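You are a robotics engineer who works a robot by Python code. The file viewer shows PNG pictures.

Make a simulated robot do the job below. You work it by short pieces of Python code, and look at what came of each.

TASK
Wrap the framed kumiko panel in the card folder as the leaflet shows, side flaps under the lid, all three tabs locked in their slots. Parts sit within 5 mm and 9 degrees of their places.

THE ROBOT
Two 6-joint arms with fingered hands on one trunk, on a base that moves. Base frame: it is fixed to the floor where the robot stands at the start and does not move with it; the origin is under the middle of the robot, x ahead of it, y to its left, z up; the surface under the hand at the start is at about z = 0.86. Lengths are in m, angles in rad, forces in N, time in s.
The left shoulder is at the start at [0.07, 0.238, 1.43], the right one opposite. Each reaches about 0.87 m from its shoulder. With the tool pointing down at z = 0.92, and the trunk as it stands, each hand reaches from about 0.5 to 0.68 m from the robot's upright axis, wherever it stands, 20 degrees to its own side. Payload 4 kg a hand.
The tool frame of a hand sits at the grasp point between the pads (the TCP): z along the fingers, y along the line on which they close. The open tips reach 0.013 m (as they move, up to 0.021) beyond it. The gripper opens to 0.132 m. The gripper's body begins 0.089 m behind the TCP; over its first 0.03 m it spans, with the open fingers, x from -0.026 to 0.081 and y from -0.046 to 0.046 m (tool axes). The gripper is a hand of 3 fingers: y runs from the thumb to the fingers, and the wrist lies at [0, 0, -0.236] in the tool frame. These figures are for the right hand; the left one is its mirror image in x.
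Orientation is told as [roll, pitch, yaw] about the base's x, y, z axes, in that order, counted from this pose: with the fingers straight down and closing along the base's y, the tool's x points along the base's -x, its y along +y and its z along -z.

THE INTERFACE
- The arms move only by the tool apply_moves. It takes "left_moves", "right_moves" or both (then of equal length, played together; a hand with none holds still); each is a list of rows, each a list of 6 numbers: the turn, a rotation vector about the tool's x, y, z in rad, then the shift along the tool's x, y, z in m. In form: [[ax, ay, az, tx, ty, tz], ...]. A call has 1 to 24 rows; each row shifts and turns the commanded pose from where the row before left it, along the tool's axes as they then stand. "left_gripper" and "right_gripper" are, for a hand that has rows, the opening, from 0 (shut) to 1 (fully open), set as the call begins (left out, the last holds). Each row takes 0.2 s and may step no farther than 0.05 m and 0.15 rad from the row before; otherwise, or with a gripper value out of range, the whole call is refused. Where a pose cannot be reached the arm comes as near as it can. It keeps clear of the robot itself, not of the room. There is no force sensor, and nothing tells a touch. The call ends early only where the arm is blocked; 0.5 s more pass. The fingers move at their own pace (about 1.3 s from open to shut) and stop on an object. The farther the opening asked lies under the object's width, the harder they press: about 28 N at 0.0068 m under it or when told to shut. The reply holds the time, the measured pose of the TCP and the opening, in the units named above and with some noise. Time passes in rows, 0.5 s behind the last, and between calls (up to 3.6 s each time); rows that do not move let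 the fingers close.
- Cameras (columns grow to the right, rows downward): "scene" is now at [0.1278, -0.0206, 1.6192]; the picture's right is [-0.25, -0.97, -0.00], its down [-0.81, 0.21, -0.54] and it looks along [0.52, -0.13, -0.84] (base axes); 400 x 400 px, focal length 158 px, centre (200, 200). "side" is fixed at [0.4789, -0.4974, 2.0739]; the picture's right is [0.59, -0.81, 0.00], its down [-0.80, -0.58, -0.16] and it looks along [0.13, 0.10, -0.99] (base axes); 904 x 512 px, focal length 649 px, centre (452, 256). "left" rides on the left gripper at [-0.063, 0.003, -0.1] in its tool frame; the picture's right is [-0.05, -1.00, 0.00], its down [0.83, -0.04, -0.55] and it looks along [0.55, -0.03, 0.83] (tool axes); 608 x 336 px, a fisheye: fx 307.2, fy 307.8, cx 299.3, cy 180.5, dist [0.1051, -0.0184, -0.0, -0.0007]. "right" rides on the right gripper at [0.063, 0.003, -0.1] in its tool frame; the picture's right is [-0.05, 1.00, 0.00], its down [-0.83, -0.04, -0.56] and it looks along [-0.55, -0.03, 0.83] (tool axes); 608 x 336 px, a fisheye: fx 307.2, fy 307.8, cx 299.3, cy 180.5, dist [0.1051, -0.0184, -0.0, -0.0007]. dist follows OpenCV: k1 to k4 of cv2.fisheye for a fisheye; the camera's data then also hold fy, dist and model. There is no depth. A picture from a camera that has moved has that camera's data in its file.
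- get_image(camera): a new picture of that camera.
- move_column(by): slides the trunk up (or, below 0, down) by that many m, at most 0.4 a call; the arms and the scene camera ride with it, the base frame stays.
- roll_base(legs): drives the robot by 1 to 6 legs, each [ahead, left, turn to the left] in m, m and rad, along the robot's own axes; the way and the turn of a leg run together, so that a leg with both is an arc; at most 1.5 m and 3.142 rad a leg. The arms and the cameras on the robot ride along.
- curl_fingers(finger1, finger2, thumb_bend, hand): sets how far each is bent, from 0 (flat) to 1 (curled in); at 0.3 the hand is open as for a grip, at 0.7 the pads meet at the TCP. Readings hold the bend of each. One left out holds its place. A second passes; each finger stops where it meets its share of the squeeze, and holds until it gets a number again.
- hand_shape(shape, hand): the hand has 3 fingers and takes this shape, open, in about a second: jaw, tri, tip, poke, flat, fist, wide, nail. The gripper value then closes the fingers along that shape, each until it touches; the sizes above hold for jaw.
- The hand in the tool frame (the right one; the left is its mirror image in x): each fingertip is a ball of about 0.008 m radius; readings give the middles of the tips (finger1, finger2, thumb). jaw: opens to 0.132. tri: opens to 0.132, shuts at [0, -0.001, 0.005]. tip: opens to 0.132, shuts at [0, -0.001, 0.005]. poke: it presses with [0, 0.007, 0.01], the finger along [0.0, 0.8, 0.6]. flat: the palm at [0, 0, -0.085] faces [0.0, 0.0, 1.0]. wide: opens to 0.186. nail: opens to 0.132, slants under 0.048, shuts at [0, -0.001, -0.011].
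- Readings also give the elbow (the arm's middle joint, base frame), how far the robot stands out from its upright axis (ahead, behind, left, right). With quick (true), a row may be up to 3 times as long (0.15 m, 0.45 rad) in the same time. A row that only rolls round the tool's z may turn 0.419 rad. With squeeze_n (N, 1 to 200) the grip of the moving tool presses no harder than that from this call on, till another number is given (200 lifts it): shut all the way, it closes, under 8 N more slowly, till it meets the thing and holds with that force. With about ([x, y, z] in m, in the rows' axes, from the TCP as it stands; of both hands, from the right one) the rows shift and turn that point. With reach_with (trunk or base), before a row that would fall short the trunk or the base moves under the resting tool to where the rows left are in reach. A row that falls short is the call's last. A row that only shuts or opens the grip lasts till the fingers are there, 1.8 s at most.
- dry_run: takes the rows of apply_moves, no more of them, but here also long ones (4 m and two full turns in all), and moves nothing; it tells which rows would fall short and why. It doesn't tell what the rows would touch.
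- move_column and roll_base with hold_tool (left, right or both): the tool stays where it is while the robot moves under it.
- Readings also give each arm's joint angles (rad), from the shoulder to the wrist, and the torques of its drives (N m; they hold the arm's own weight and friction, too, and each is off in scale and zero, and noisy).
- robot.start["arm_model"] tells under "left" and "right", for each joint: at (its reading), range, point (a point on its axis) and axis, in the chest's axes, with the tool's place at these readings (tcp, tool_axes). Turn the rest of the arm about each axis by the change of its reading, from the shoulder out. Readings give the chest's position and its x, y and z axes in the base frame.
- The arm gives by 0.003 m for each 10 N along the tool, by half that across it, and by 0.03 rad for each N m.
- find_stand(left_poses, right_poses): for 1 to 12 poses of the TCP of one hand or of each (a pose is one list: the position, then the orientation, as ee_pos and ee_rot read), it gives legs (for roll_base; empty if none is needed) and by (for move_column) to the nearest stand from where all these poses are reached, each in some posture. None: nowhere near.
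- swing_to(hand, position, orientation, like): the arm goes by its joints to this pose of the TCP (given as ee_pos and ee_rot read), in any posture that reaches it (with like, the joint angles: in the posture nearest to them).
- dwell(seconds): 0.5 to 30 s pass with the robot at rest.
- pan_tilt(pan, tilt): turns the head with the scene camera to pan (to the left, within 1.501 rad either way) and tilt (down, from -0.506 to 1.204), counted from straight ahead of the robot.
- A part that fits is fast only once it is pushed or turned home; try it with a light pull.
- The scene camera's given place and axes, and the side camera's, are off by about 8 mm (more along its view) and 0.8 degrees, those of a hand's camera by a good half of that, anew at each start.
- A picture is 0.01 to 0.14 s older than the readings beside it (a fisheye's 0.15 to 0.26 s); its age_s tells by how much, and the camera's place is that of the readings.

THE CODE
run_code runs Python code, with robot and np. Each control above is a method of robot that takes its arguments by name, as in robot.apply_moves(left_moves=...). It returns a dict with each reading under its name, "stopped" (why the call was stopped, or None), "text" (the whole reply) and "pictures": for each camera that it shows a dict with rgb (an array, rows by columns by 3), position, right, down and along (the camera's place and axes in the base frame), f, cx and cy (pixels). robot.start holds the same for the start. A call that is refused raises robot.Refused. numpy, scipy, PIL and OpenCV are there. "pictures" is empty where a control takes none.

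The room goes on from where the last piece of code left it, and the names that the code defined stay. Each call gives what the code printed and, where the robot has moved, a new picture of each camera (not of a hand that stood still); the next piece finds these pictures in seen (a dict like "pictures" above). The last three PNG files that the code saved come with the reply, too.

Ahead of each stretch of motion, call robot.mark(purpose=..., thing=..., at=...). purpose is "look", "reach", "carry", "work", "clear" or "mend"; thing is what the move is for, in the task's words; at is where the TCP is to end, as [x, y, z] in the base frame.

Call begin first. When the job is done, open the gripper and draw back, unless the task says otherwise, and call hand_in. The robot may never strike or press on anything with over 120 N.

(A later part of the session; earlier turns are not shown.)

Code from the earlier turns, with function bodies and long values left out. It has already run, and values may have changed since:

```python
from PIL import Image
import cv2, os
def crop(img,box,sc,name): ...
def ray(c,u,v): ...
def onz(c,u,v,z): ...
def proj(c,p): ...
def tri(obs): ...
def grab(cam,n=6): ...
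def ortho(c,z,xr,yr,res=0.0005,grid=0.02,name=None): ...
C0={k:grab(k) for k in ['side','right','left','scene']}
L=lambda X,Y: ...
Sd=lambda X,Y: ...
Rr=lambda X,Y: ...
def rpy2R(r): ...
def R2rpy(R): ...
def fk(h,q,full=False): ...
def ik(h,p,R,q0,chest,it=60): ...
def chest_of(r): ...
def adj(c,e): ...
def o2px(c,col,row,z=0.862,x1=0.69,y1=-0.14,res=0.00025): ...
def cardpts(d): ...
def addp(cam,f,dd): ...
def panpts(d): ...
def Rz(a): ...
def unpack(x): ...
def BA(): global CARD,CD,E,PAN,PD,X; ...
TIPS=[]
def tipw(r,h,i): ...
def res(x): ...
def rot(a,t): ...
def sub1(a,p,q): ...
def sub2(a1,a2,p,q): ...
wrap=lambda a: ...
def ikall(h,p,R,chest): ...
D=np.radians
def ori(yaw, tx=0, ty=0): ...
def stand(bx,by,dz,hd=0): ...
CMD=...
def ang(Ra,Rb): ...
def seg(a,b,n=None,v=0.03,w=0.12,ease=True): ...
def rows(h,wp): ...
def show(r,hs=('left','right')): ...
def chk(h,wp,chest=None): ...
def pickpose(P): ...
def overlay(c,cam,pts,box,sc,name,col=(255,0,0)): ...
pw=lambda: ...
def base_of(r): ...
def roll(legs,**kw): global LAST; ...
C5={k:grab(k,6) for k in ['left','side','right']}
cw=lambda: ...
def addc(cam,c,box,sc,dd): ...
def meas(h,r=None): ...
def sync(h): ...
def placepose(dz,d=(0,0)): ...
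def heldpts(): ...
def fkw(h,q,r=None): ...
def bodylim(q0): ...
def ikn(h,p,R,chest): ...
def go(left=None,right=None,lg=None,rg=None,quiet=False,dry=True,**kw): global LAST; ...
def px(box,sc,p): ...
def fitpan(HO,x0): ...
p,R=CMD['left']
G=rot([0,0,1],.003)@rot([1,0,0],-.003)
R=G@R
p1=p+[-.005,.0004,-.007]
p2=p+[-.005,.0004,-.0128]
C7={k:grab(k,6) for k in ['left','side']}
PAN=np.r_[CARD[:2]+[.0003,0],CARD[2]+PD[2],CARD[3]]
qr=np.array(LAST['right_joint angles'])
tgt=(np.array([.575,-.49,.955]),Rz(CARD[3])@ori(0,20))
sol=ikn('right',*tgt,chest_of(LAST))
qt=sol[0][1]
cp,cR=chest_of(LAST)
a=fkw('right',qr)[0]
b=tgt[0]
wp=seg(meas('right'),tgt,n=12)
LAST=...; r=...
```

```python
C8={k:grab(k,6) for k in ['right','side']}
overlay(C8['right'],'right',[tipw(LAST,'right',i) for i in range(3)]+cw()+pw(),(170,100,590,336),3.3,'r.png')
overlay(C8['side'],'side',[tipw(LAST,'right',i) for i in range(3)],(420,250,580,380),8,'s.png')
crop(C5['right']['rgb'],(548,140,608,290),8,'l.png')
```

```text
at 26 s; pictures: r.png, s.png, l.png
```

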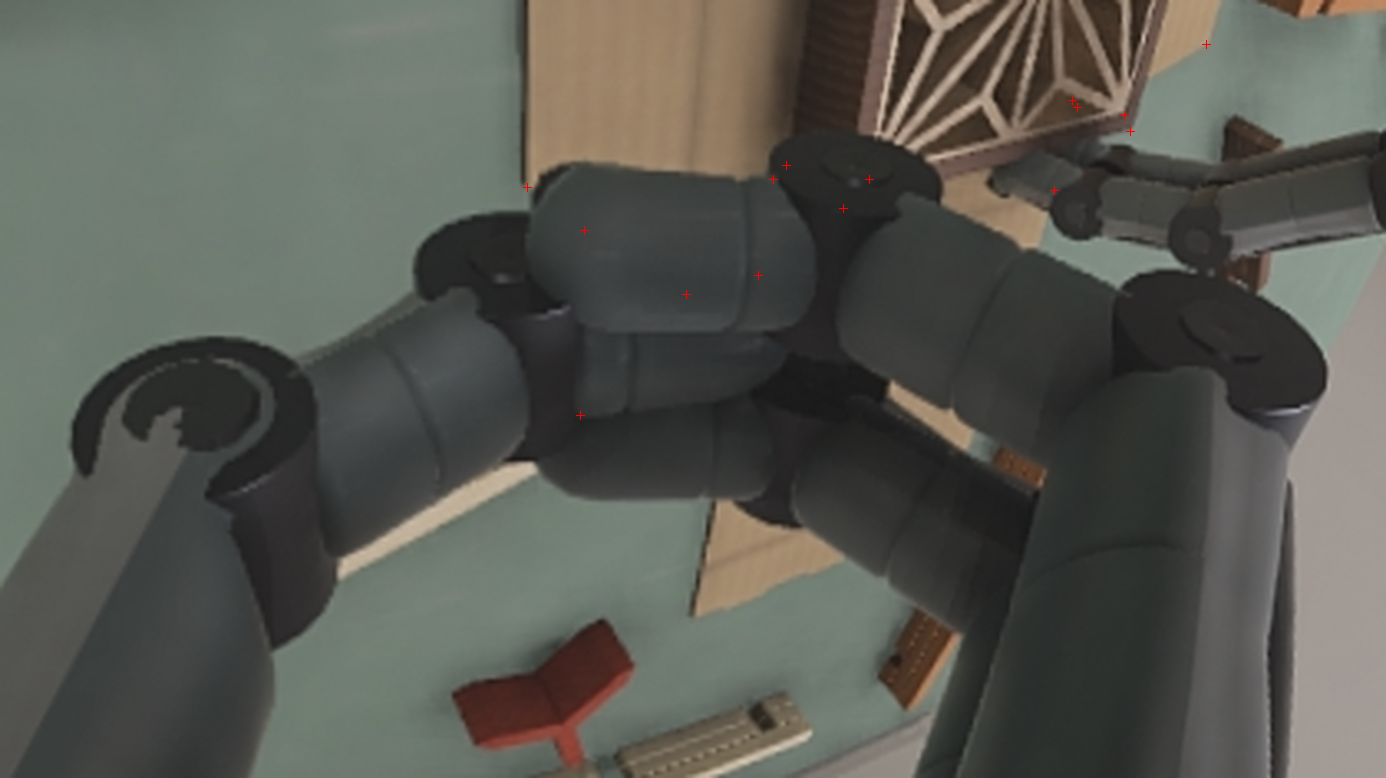

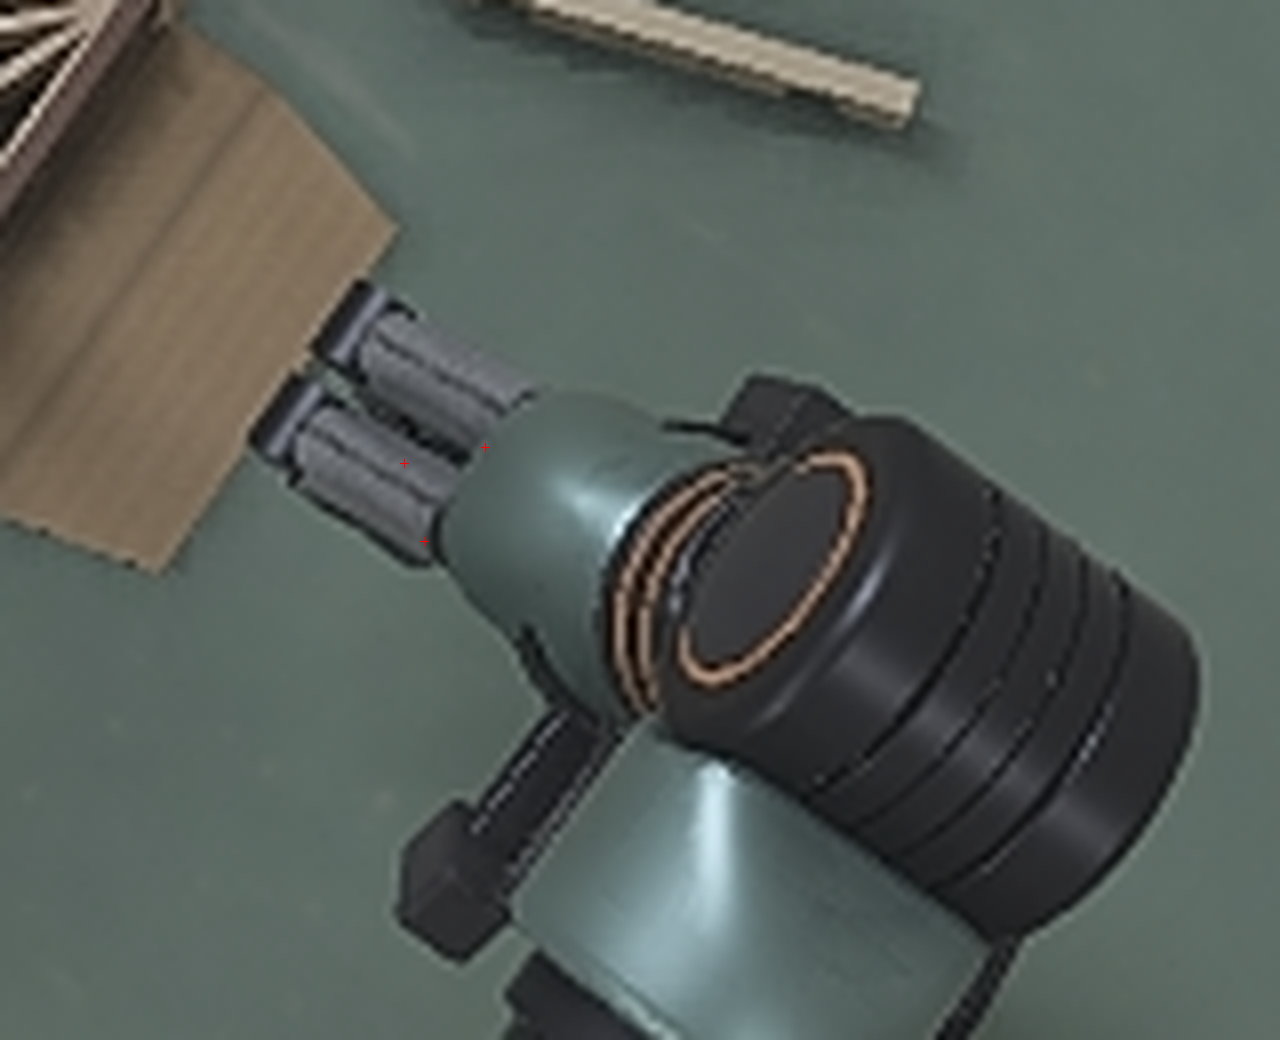

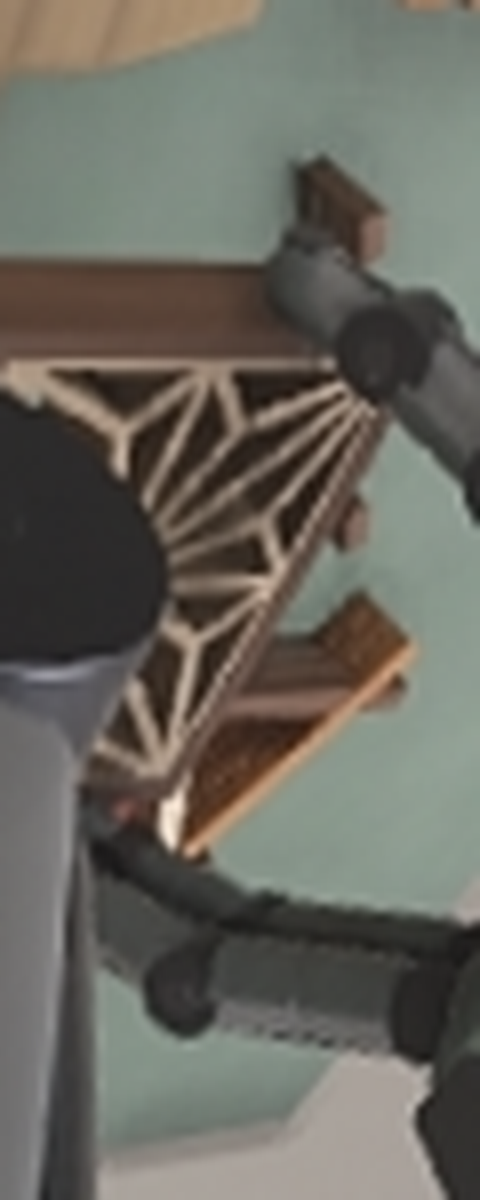

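```python
r=robot.curl_fingers(thumb_bend=0.58,hand='right');LAST=r;show(r,['right'])
C8={k:grab(k,6) for k in ['right']}
overlay(C8['right'],'right',[tipw(LAST,'right',i) for i in range(3)],(120,100,420,336),4.5,'r.png')
```

```text
t 27.7 stopped None chest [0.0018, -0.3271, 1.4291]
right [ 0.5761 -0.4897  0.9536] err mm [ 1.1  0.3 -1.4] rot err [-0.001  0.005  0.001] w 0.0 bend [0.78, 0.78, 0.92] 
   tips [[0.0113, 0.0111, -0.0266], [-0.0114, 0.011, -0.026], [-0.001, 0.0199, -0.024]] 
   q [0.539, 0.014, 0.0, 1.154, 0.363, -1.696, -1.552] tq [13.95, -0.79, 0.0, 6.23, 0.22, 0.03, 0.02]
at 28 s; pictures: scene, side, r.png
```

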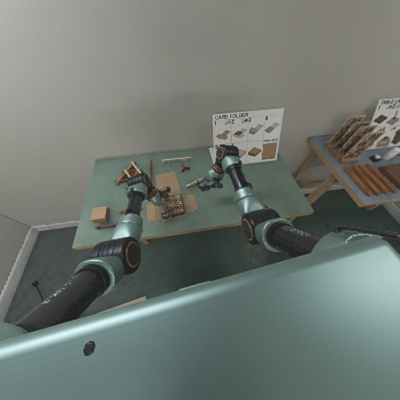

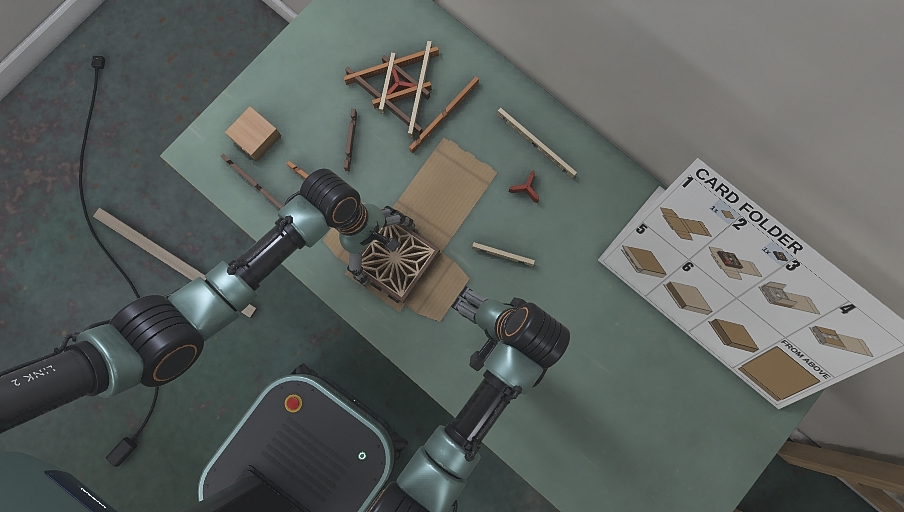

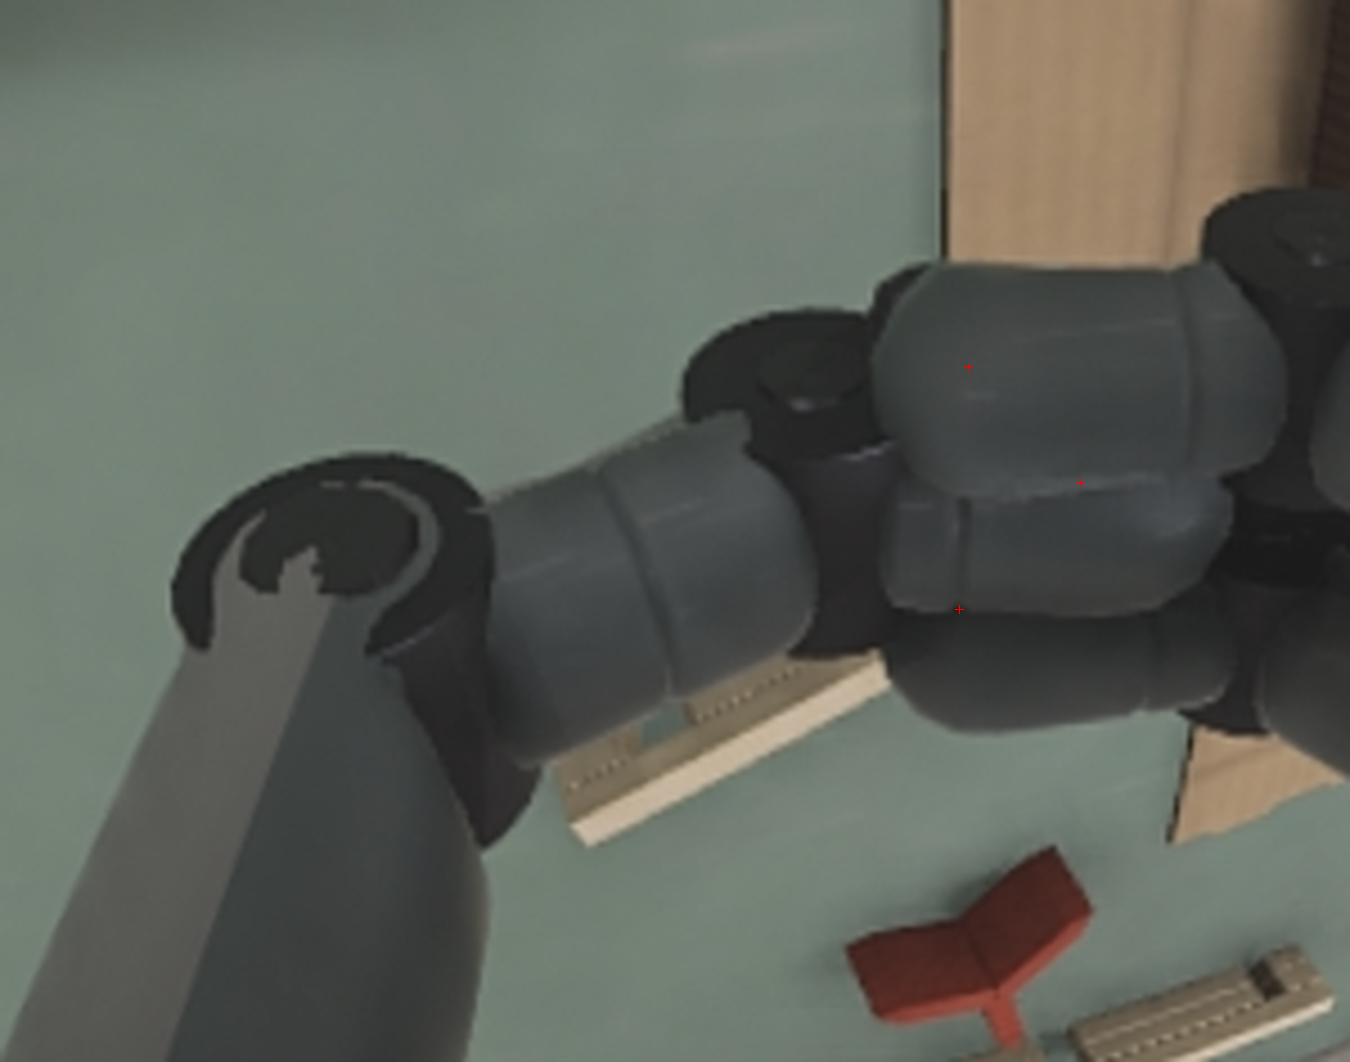

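```python
robot.mark(purpose='mend',thing='right thumb caught between the fingers',at=LAST['right_ee_pos'])
r=robot.curl_fingers(finger1=0.52,finger2=0.52,thumb_bend=0.56,hand='right');LAST=r;show(r,['right'])
C8={k:grab(k,6) for k in ['right']}
overlay(C8['right'],'right',[tipw(LAST,'right',i) for i in range(3)],(120,60,520,300),3.4,'r.png')
```

```text
t 29.0 stopped None chest [0.0018, -0.3271, 1.4291]
right [ 0.5761 -0.4897  0.9536] err mm [ 1.1  0.3 -1.4] rot err [-0.001  0.005  0.001] w 0.0261 bend [0.66, 0.66, 0.61] 
   tips [[0.0117, 0.0212, -0.0056], [-0.0115, 0.0215, -0.0067], [-0.0003, -0.0189, -0.001]] 
   q [0.539, 0.014, 0.0, 1.154, 0.363, -1.696, -1.552] tq [14.09, -0.7, -0.06, 5.99, 0.25, 0.02, 0.01]
at 29 s; pictures: scene, right, side, r.png
```

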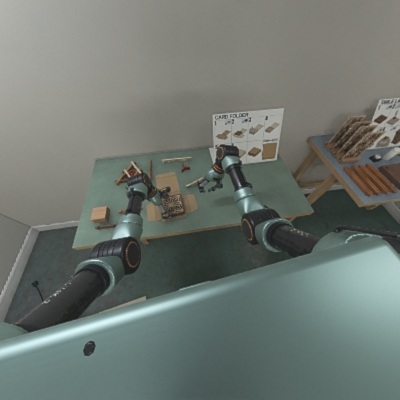

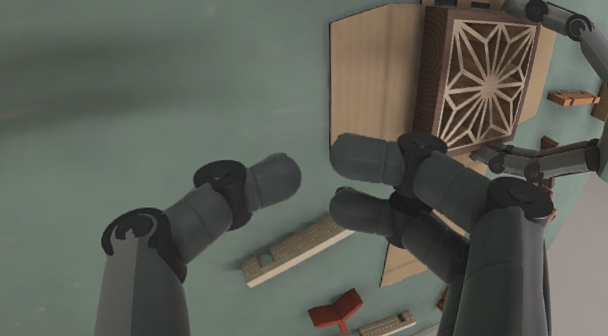

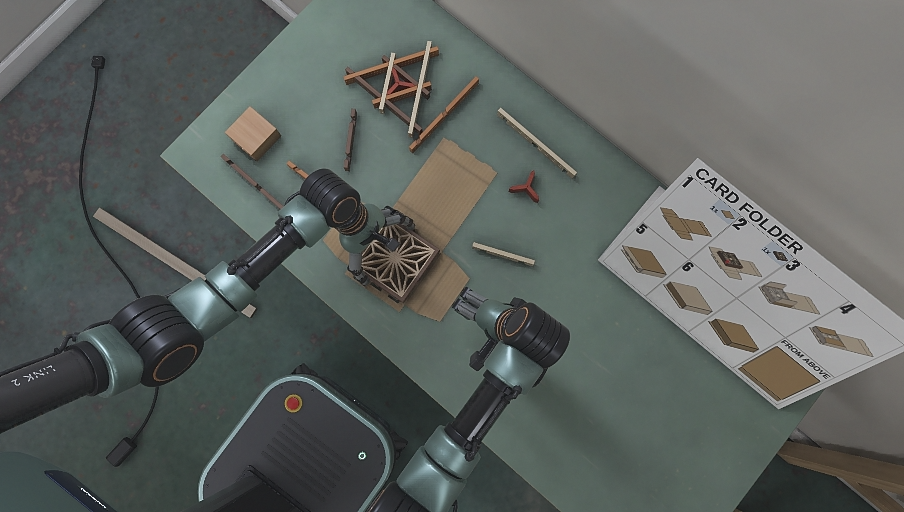

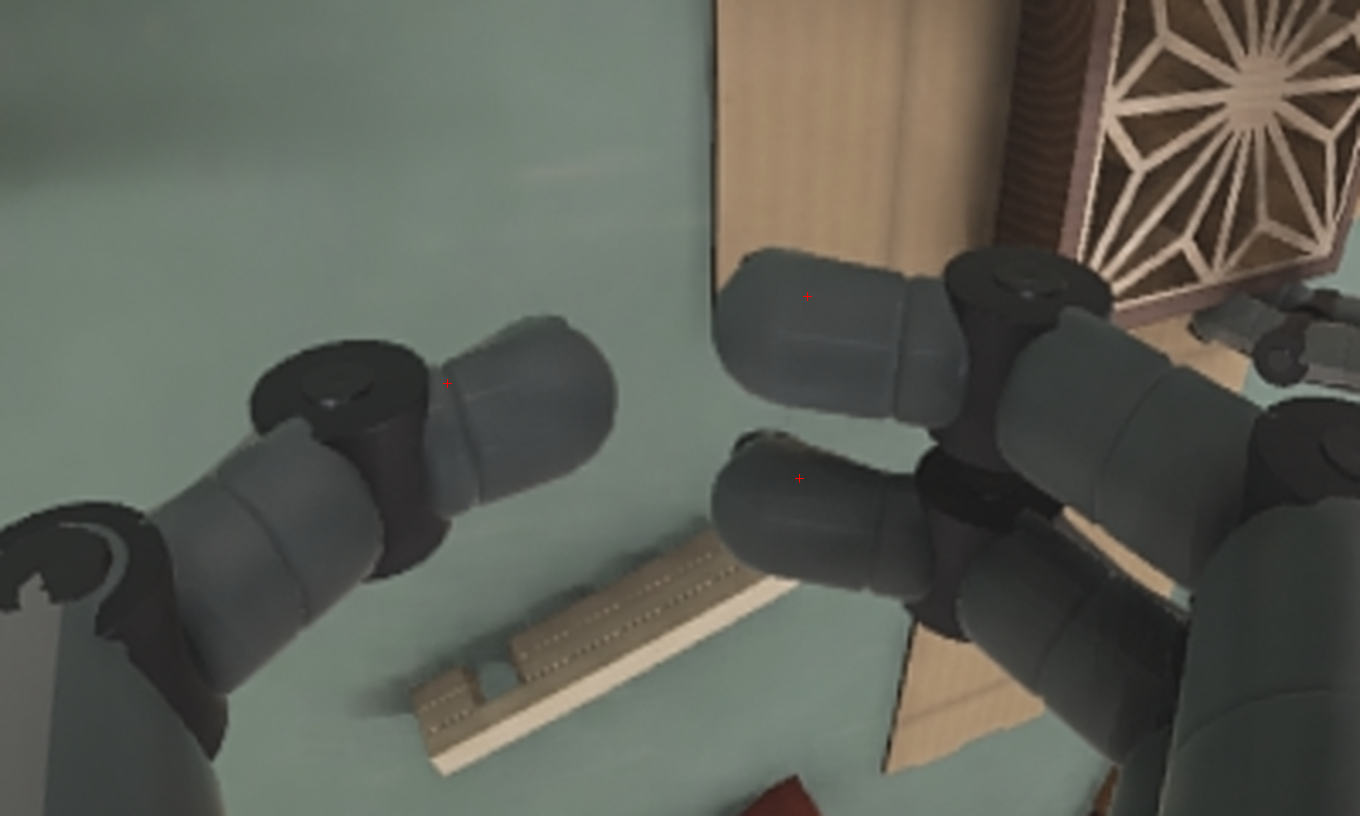

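```python
g=robot.get_image(camera='right');print(g.keys(),g['text'])
C8={k:grab(k,8) for k in ['right']}
crop(C8['right']['rgb'],(80,60,520,300),3,'r.png')
def toolview(c,cam,r,x,name,yr=(-.09,.09),zr=(-.07,.025),res=.00015,marks=()):
    p,R=meas(cam,r);ca=adj(c,E[cam])
    ys=np.arange(yr[0],yr[1],res);zs=np.arange(zr[0],zr[1],res);Z,Y=np.meshgrid(zs,ys,indexing='ij')
    uv=proj(ca,p+np.stack([np.full_like(Y,x),Y,Z],-1)@R.T).astype(np.float32)
    im=cv2.remap(c['rgb'],uv[...,0],uv[...,1],cv2.INTER_CUBIC);im=(255*(im/255.)**.6).astype(np.uint8)
    for y in np.arange(-.09,.09,.01):
        for z in np.arange(-.09,.03,.01): cv2.circle(im,(int(round((y-yr[0])/res)),int(round((z-zr[0])/res))),1,(0,255,255),-1)
    Image.fromarray(im).save(name)
toolview(C8['right'],'right',LAST,.009,'l.png')
```

```text
dict_keys(['stopped', 'text', 'taken', 'pictures']) taken
at 29 s; pictures: r.png, l.png
```

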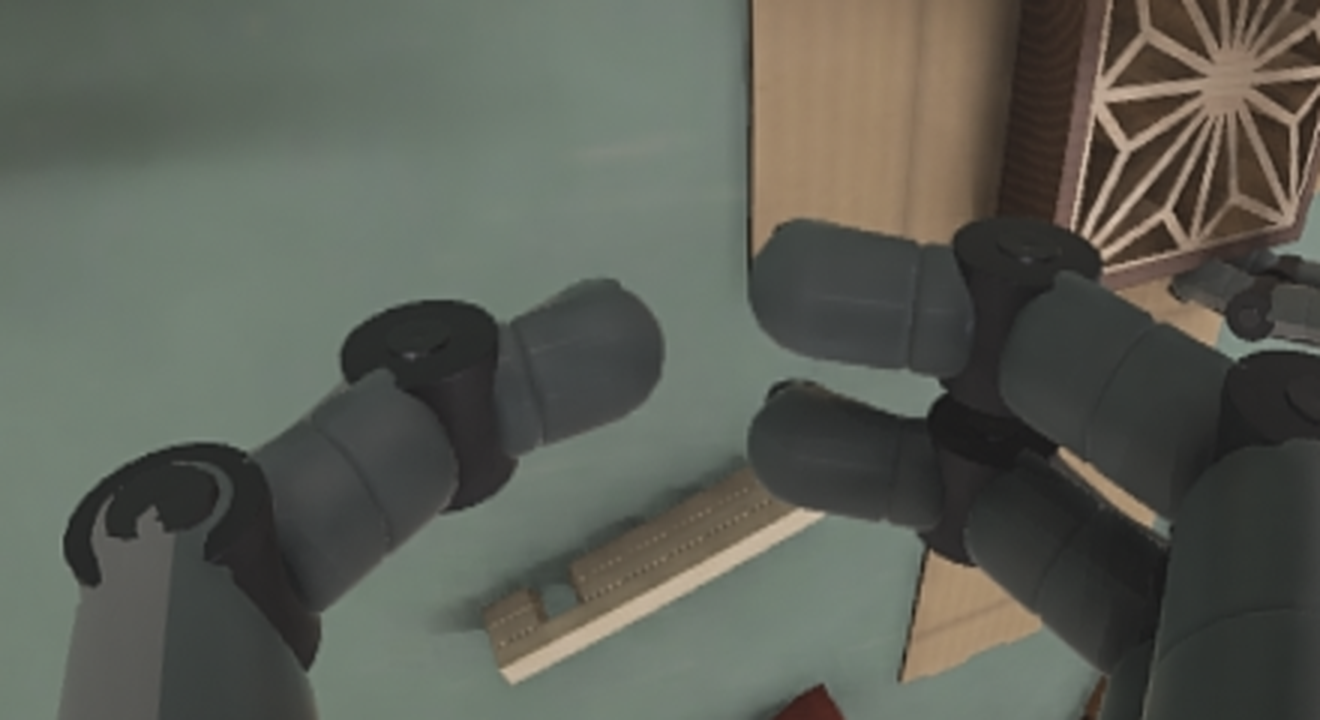

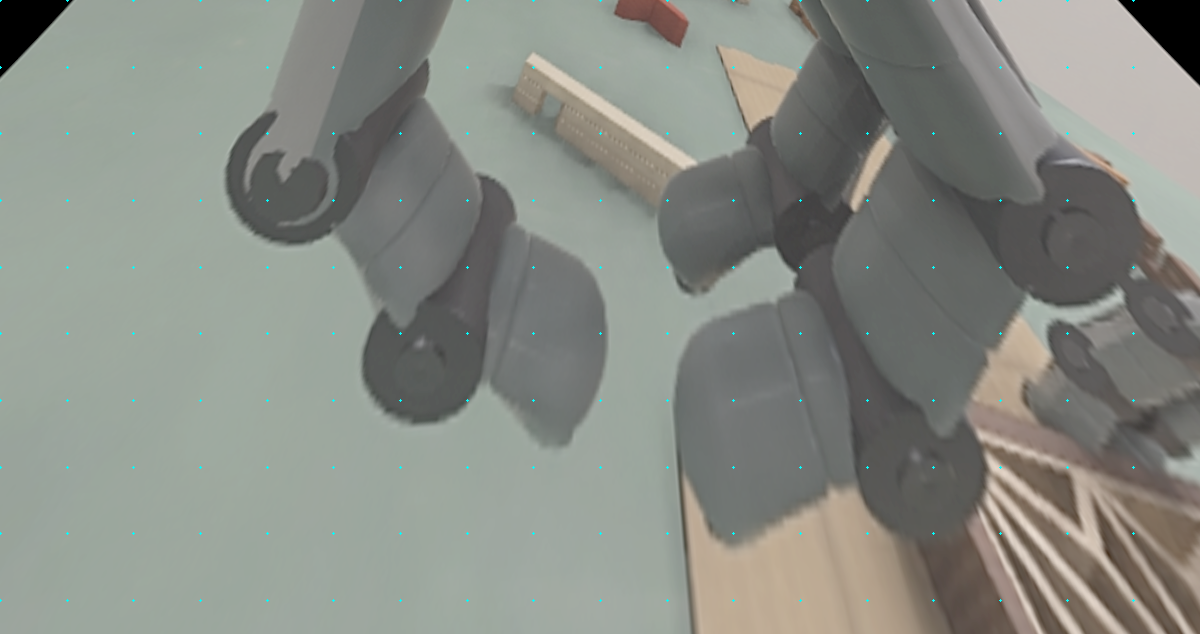

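```python
def cardw(u,v,z): return np.r_[CARD[:2]+Rz(CARD[3])[:2,:2]@[u,v],z]
ZT=CARD[2]-.003
HW,HL,SW,FW,BW,LIP=CD
def tp(pt,R,t): return (np.array(pt)-R@np.array(t),R)
def rlean(a): return Rz(CARD[3])@ori(0,a)
OFF={'right':meas('right')[0]-CMD['right'][0],'left':np.zeros(3)}
sync('right')
tt=np.array([0,-.028,.002])
goal=tp(cardw(-.031,-(HW+SW+FW)-.016,ZT+.026),rlean(22),tt)
wp=seg(CMD['right'],goal,n=7);chk('right',wp)
robot.mark(purpose='reach',thing='right side flap of the card folder',at=goal[0].tolist())
r=go(right=wp)
C9={k:grab(k,8) for k in ['right']}
overlay(C9['right'],'right',[tipw(LAST,'right',i) for i in range(3)]+cw()+pw(),(100,0,520,300),3.2,'r.png')
toolview(C9['right'],'right',LAST,.009,'l.png')
```

```text
right 7 margins [0.25, 0.22, 0.2, 0.17, 0.15, 0.13, 0.12]
t 30.8 stopped None chest [0.0016, -0.3269, 1.4291]
right [ 0.5473 -0.4266  0.9009] err mm [-0.9 -0.7  2.4] rot err [ 0.003 -0.006 -0.001] w 0.0559 bend [0.52, 0.52, 0.56] 
   tips [[0.0127, 0.0374, 0.005], [-0.012, 0.0373, 0.0047], [-0.0003, -0.0324, 0.004]] 
   q [0.438, -0.101, 0.0, 1.127, 0.297, -1.552, -1.553] tq [12.37, -2.76, 0.06, 6.26, 0.24, 0.0, 0.06]
at 31 s; pictures: scene, right, side, r.png, l.png
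```

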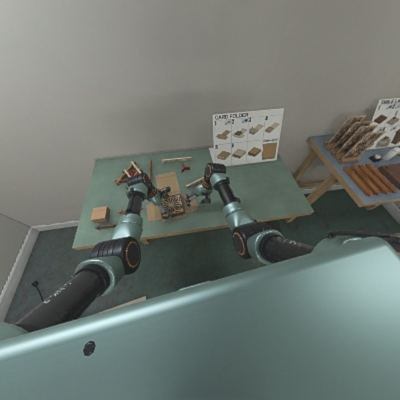

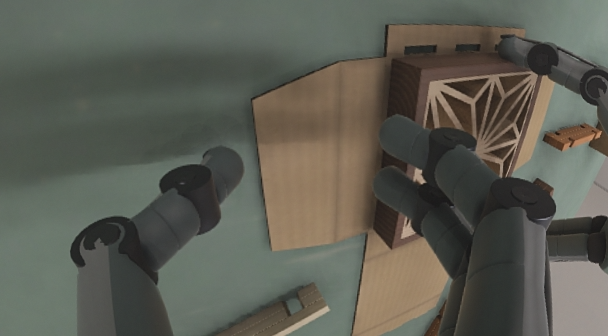

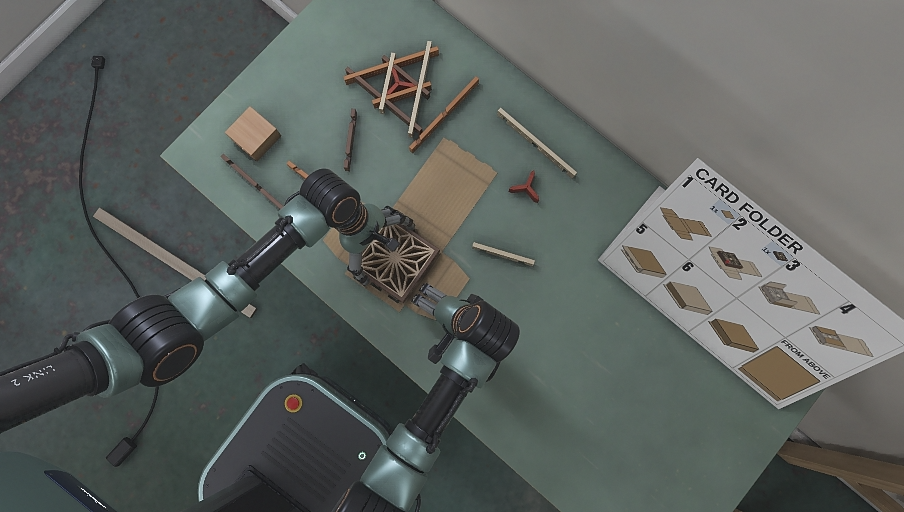

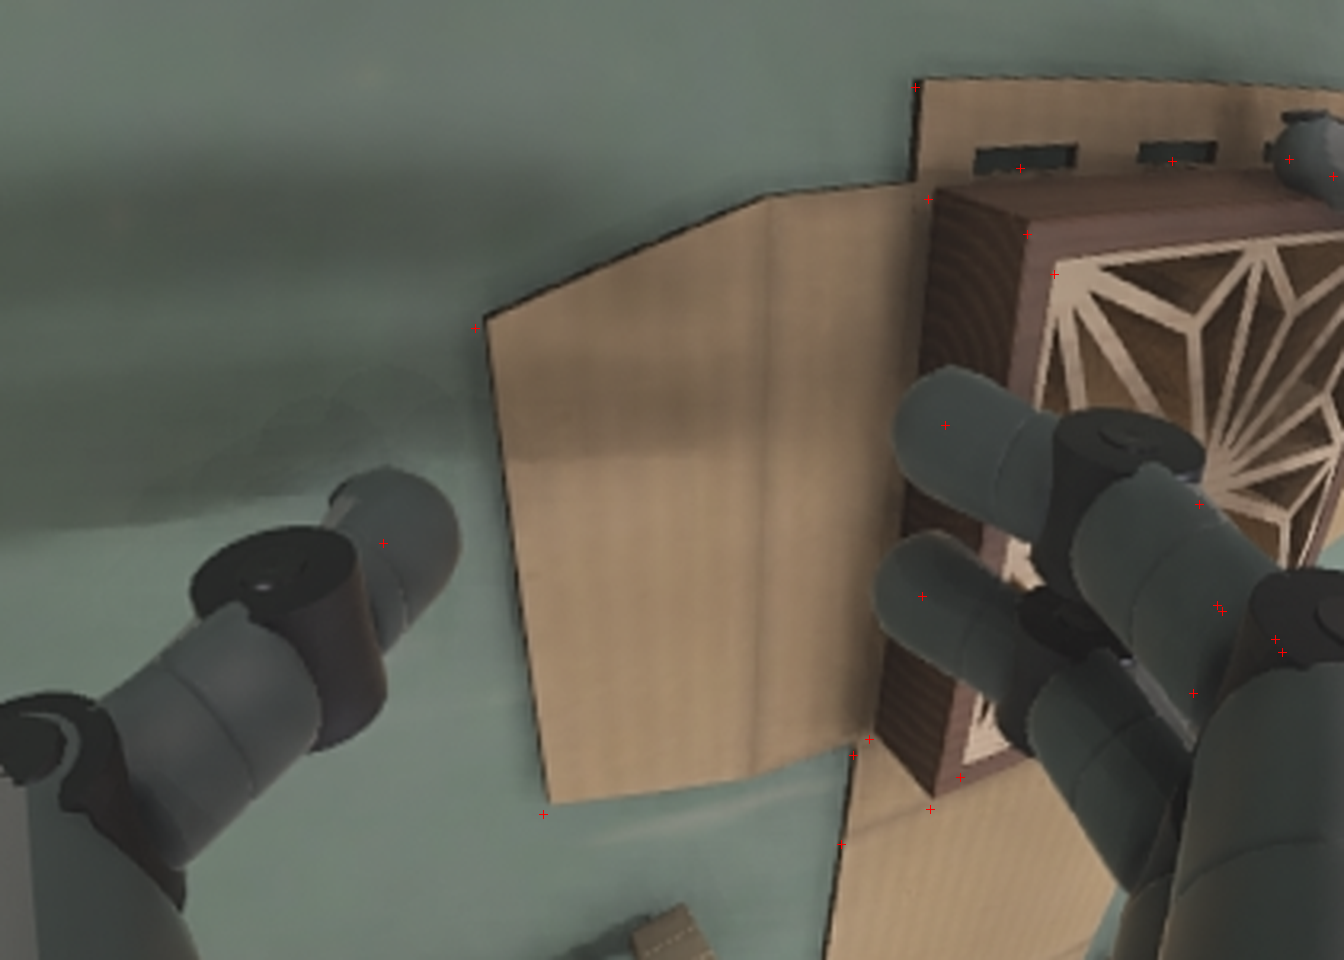

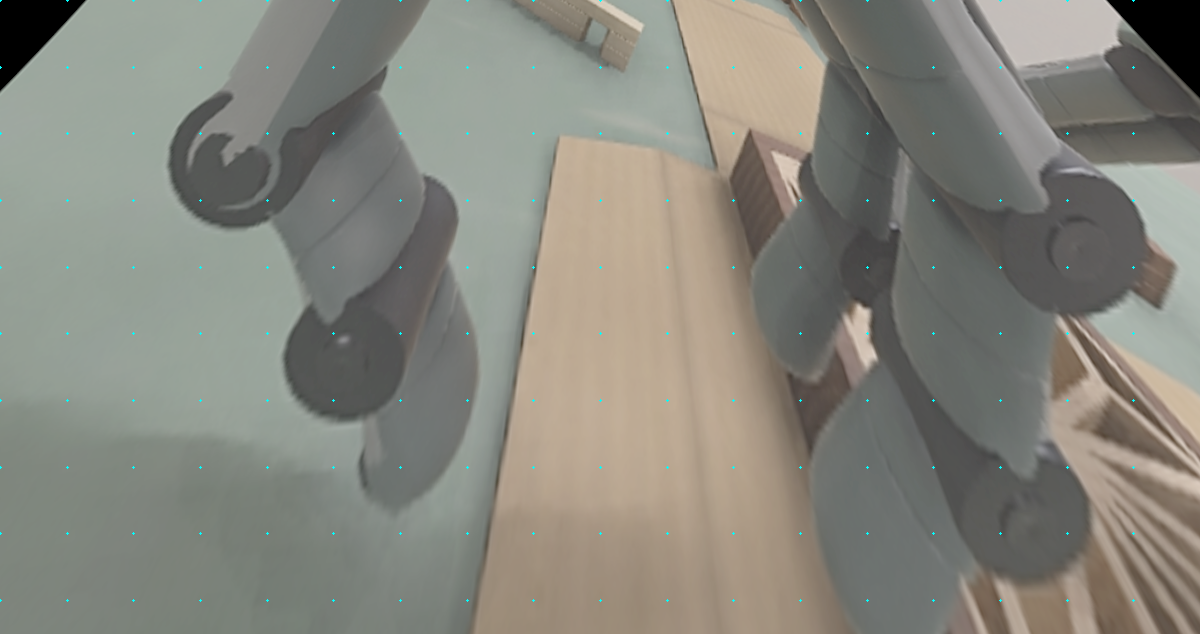

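```python
def gam(name,g=.6):
    a=np.array(Image.open(name));Image.fromarray((255*(a/255.)**g).astype(np.uint8)).save(name)
crop(C9['right']['rgb'],(485,20,560,85),16,'l.png');gam('l.png')
crop(C9['right']['rgb'],(150,135,260,240),10,'s.png');gam('s.png')
addc('right',C9['right'],(100,0),3.2,dict(RN=(488,320),RF=(551,802),lipR=(923,80),s3=(1026,160),s2=(1178,153)))
TIPS.append(('right',C9['right'],tipw(LAST,'right',2),px((100,0),3.2,(391,537))))
TIPS.append(('right',C9['right'],tipw(LAST,'right',1),px((100,0),3.2,(930,592))))
BA();PD[2]=.024;PAN=np.r_[CARD[:2]+[.0003,0],CARD[2]+PD[2],CARD[3]];ZT=CARD[2]-.003;HW,HL,SW,FW,BW,LIP=CD
overlay(C9['right'],'right',[tipw(LAST,'right',i) for i in range(3)]+cw()+pw(),(100,0,520,300),3.2,'r.png')
```

```text
{'left': array([ 0.005 ,  0.0047, -0.0092, -0.0017,  0.0043, -0.0068]), 'right': array([-0.0005,  0.0028, -0.0007, -0.0021,  0.008 , -0.0066]), 'side': array([ 0.0033,  0.001 , -0.0021,  0.0038,  0.0004,  0.0068])} 
card [ 0.5763 -0.2977  0.8636  0.0208] [0.0003 0.0003 0.0005 0.0015] [0.0635 0.0632 0.027  0.0452 0.0308 0.0141] 
panel [ 0.6107  0.0676  0.9247 -0.0354] [0.0002 0.0002 0.0006 0.0014] [0.0596 0.0528 0.0217] rms 0.9548094747102263
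at 31 s; pictures: l.png, s.png, r.png
```

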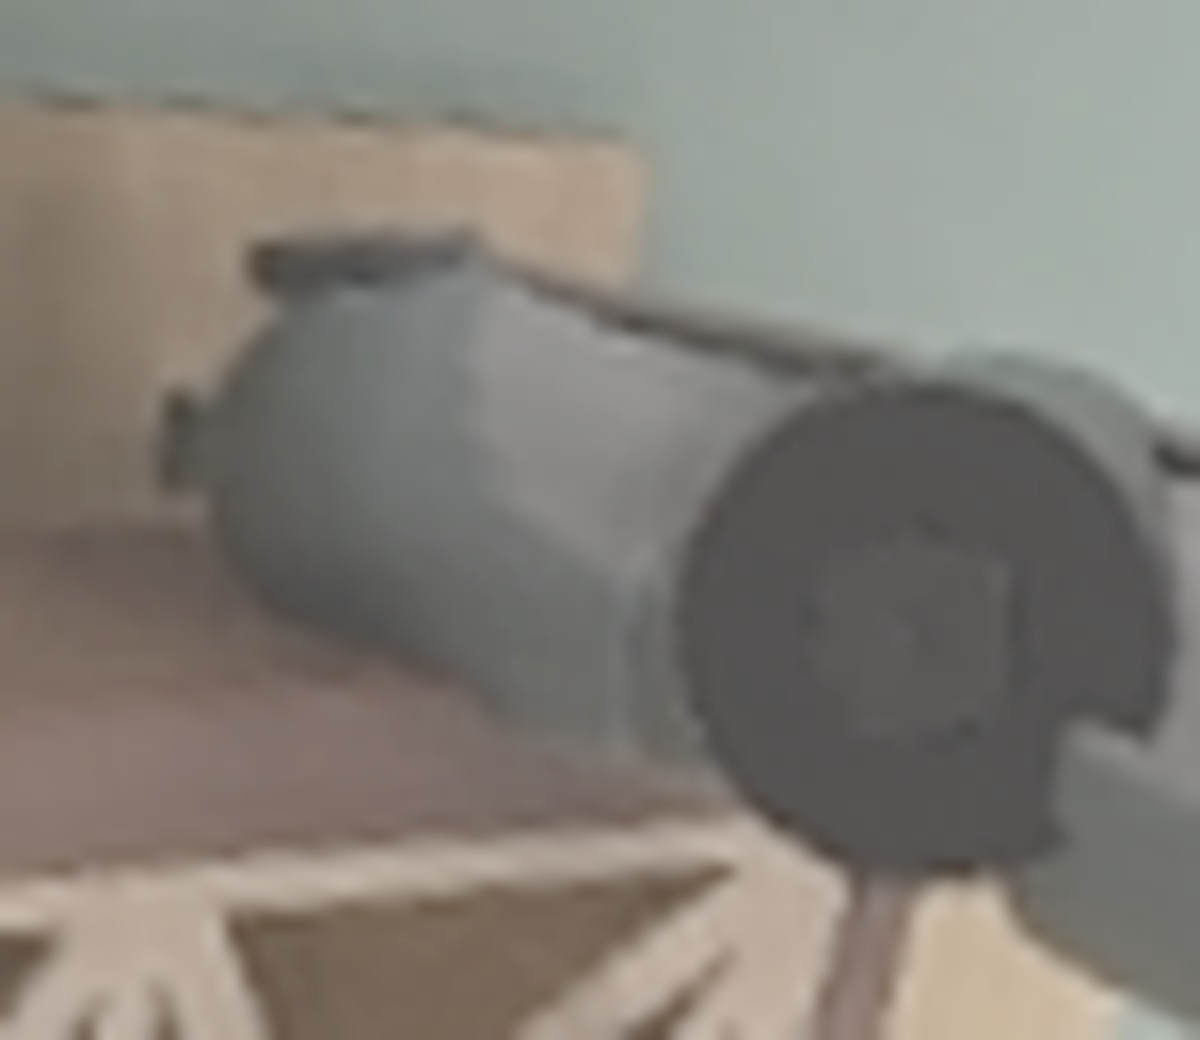

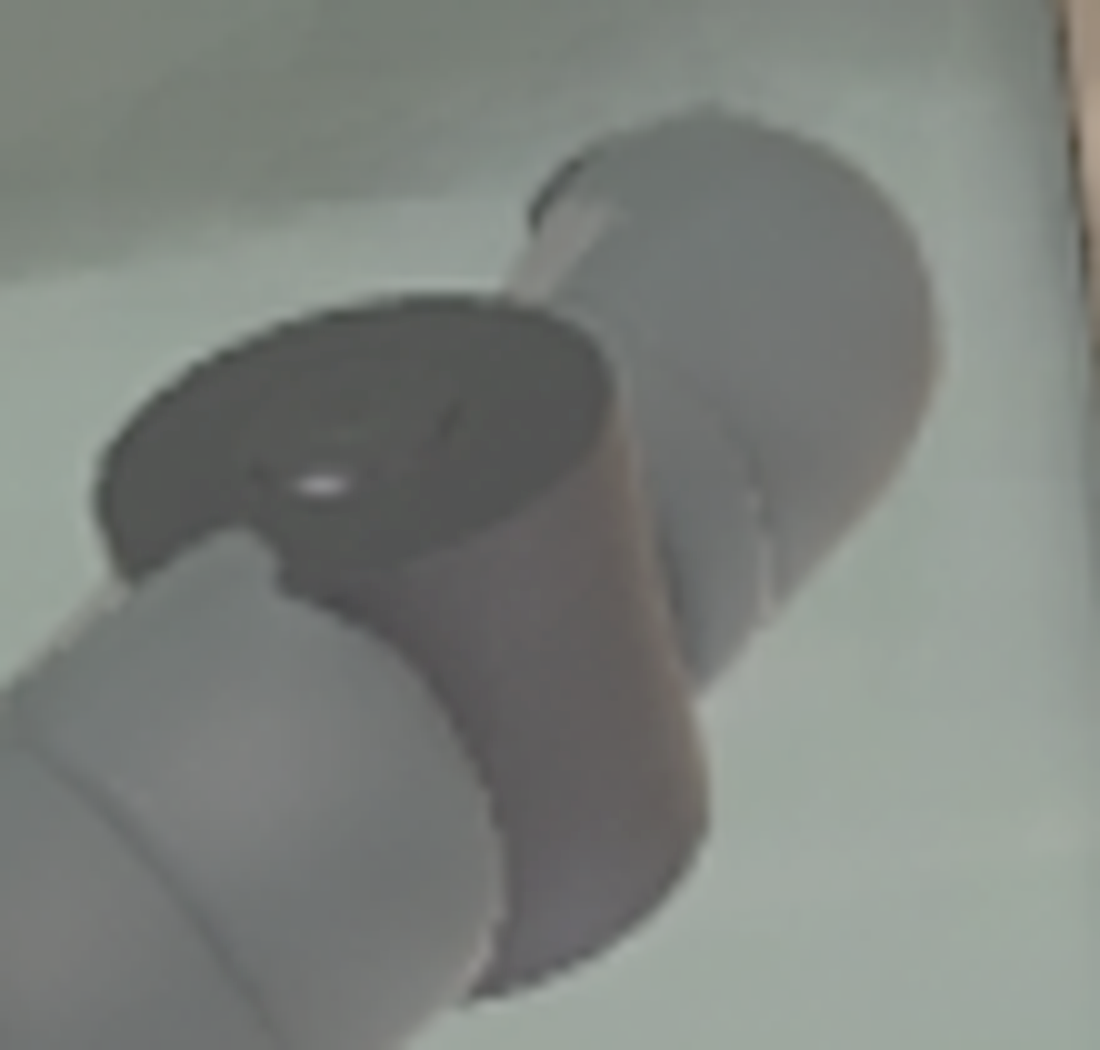

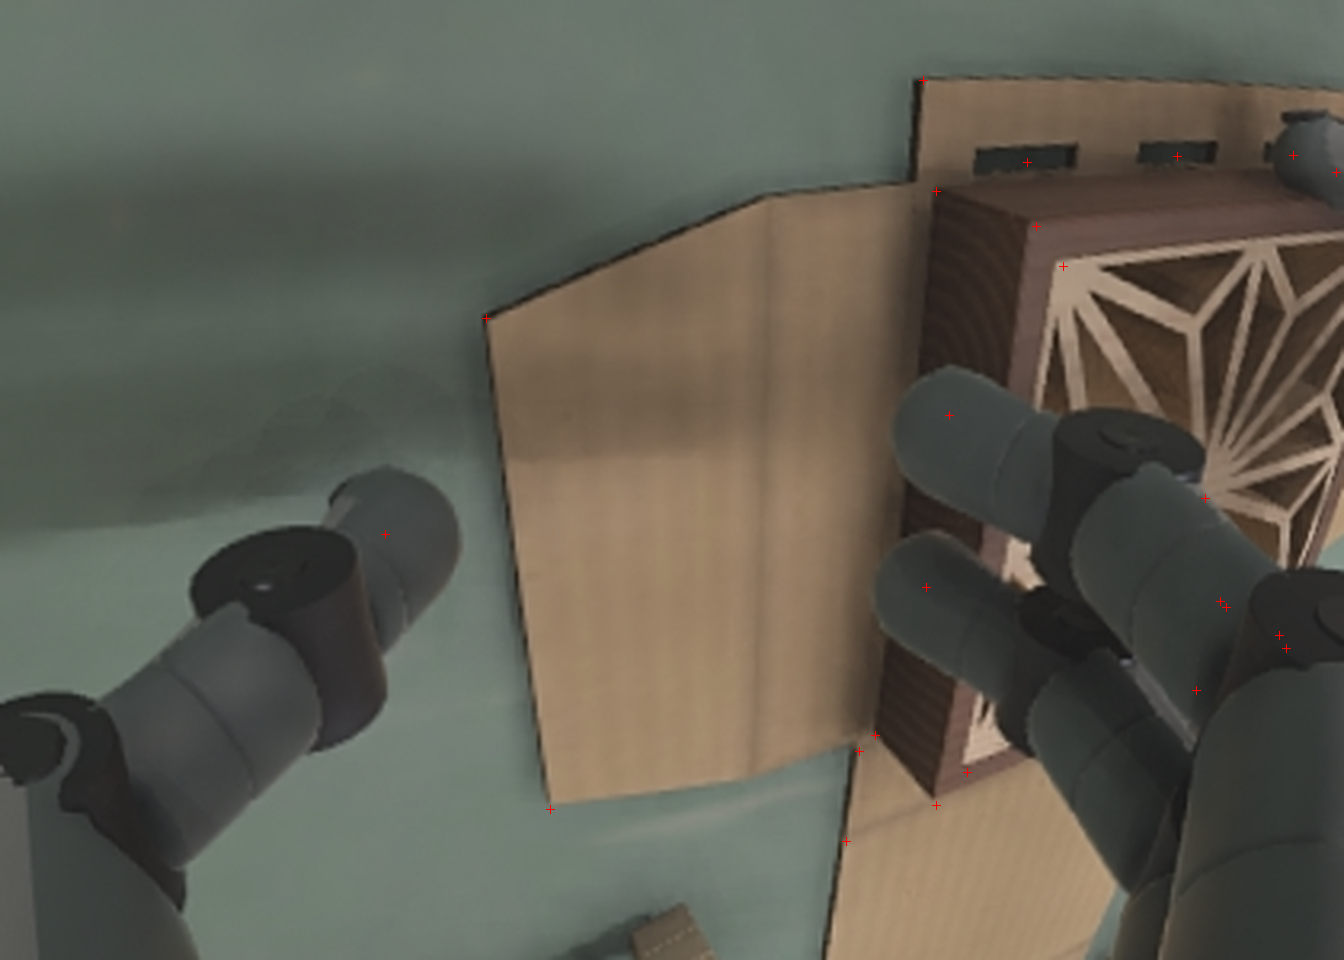

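```python
def nail(b,sl=17,L=.008): 
    s=D(sl);return np.array(b)+L*np.array([0,np.sin(s),np.cos(s)])+.008*np.array([0,-np.cos(s),np.sin(s)])
BR=np.array([0,-.0324,.004]);NR=nail(BR)
def cardf(p): return np.r_[Rz(CARD[3]).T[:2,:2]@(np.array(p)[:2]-CARD[:2]),p[2]-ZT]
def where(h,t): p,R=meas(h);return cardf(p+R@t)
EDGE=HW+SW+FW
a=tp(cardw(-.031,-EDGE-.008,ZT+.005),rlean(52),NR);b=tp(cardw(-.031,-EDGE-.007,ZT-.001),rlean(52),NR)
def segt(h,t,b,**k): # interpolate the tool point t, not the TCP
    p,R=CMD[h];return [tp(q,Q,t) for q,Q in seg((p+R@t,R),(b[0]+b[1]@t,b[1]),**k)]
wp=segt('right',NR,a,n=7)+seg(a,b,n=3,ease=False);chk('right',wp)
robot.mark(purpose='reach',thing='right side flap of the card folder',at=b[0].tolist())
r=go(right=wp);print('nail in card frame',where('right',NR),'edge',-EDGE)
def look(cam,box,sc,name,pts=None,n=5,g=.7):
    c=grab(cam,n);overlay(c,cam,pts if pts is not None else [],box,sc,name);gam(name,g);return c
def nailw(h,t): p,R=meas(h);return p+R@t
C10=look('right',(130,60,400,260),5,'r.png',cw()+[nailw('right',NR),cardw(-.031,-EDGE,ZT),cardw(-.031,-EDGE,ZT+.003)])
```

```text
right 10 margins [0.14, 0.17, 0.21, 0.25, 0.29, 0.32, 0.34, 0.34, 0.34, 0.34]
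t 33.3 stopped None chest [0.0017, -0.3272, 1.4291]
right [ 0.5475 -0.4297  0.9001] err mm [-0.5 -0.9  2.1] rot err [ 0.002 -0.007 -0.001] w 0.0558 bend [0.52, 0.52, 0.56] 
   tips [[0.0127, 0.0374, 0.005], [-0.012, 0.0373, 0.0047], [-0.0003, -0.0324, 0.004]] 
   q [0.538, 0.089, 0.0, 0.723, 0.993, -1.447, -1.876] tq [13.9, 0.71, 0.06, 5.46, 0.63, -0.08, 0.0]
nail in card frame [-0.0313 -0.1435  0.0011] edge -0.13569968333925503
at 33 s; pictures: scene, right, side, r.png
```

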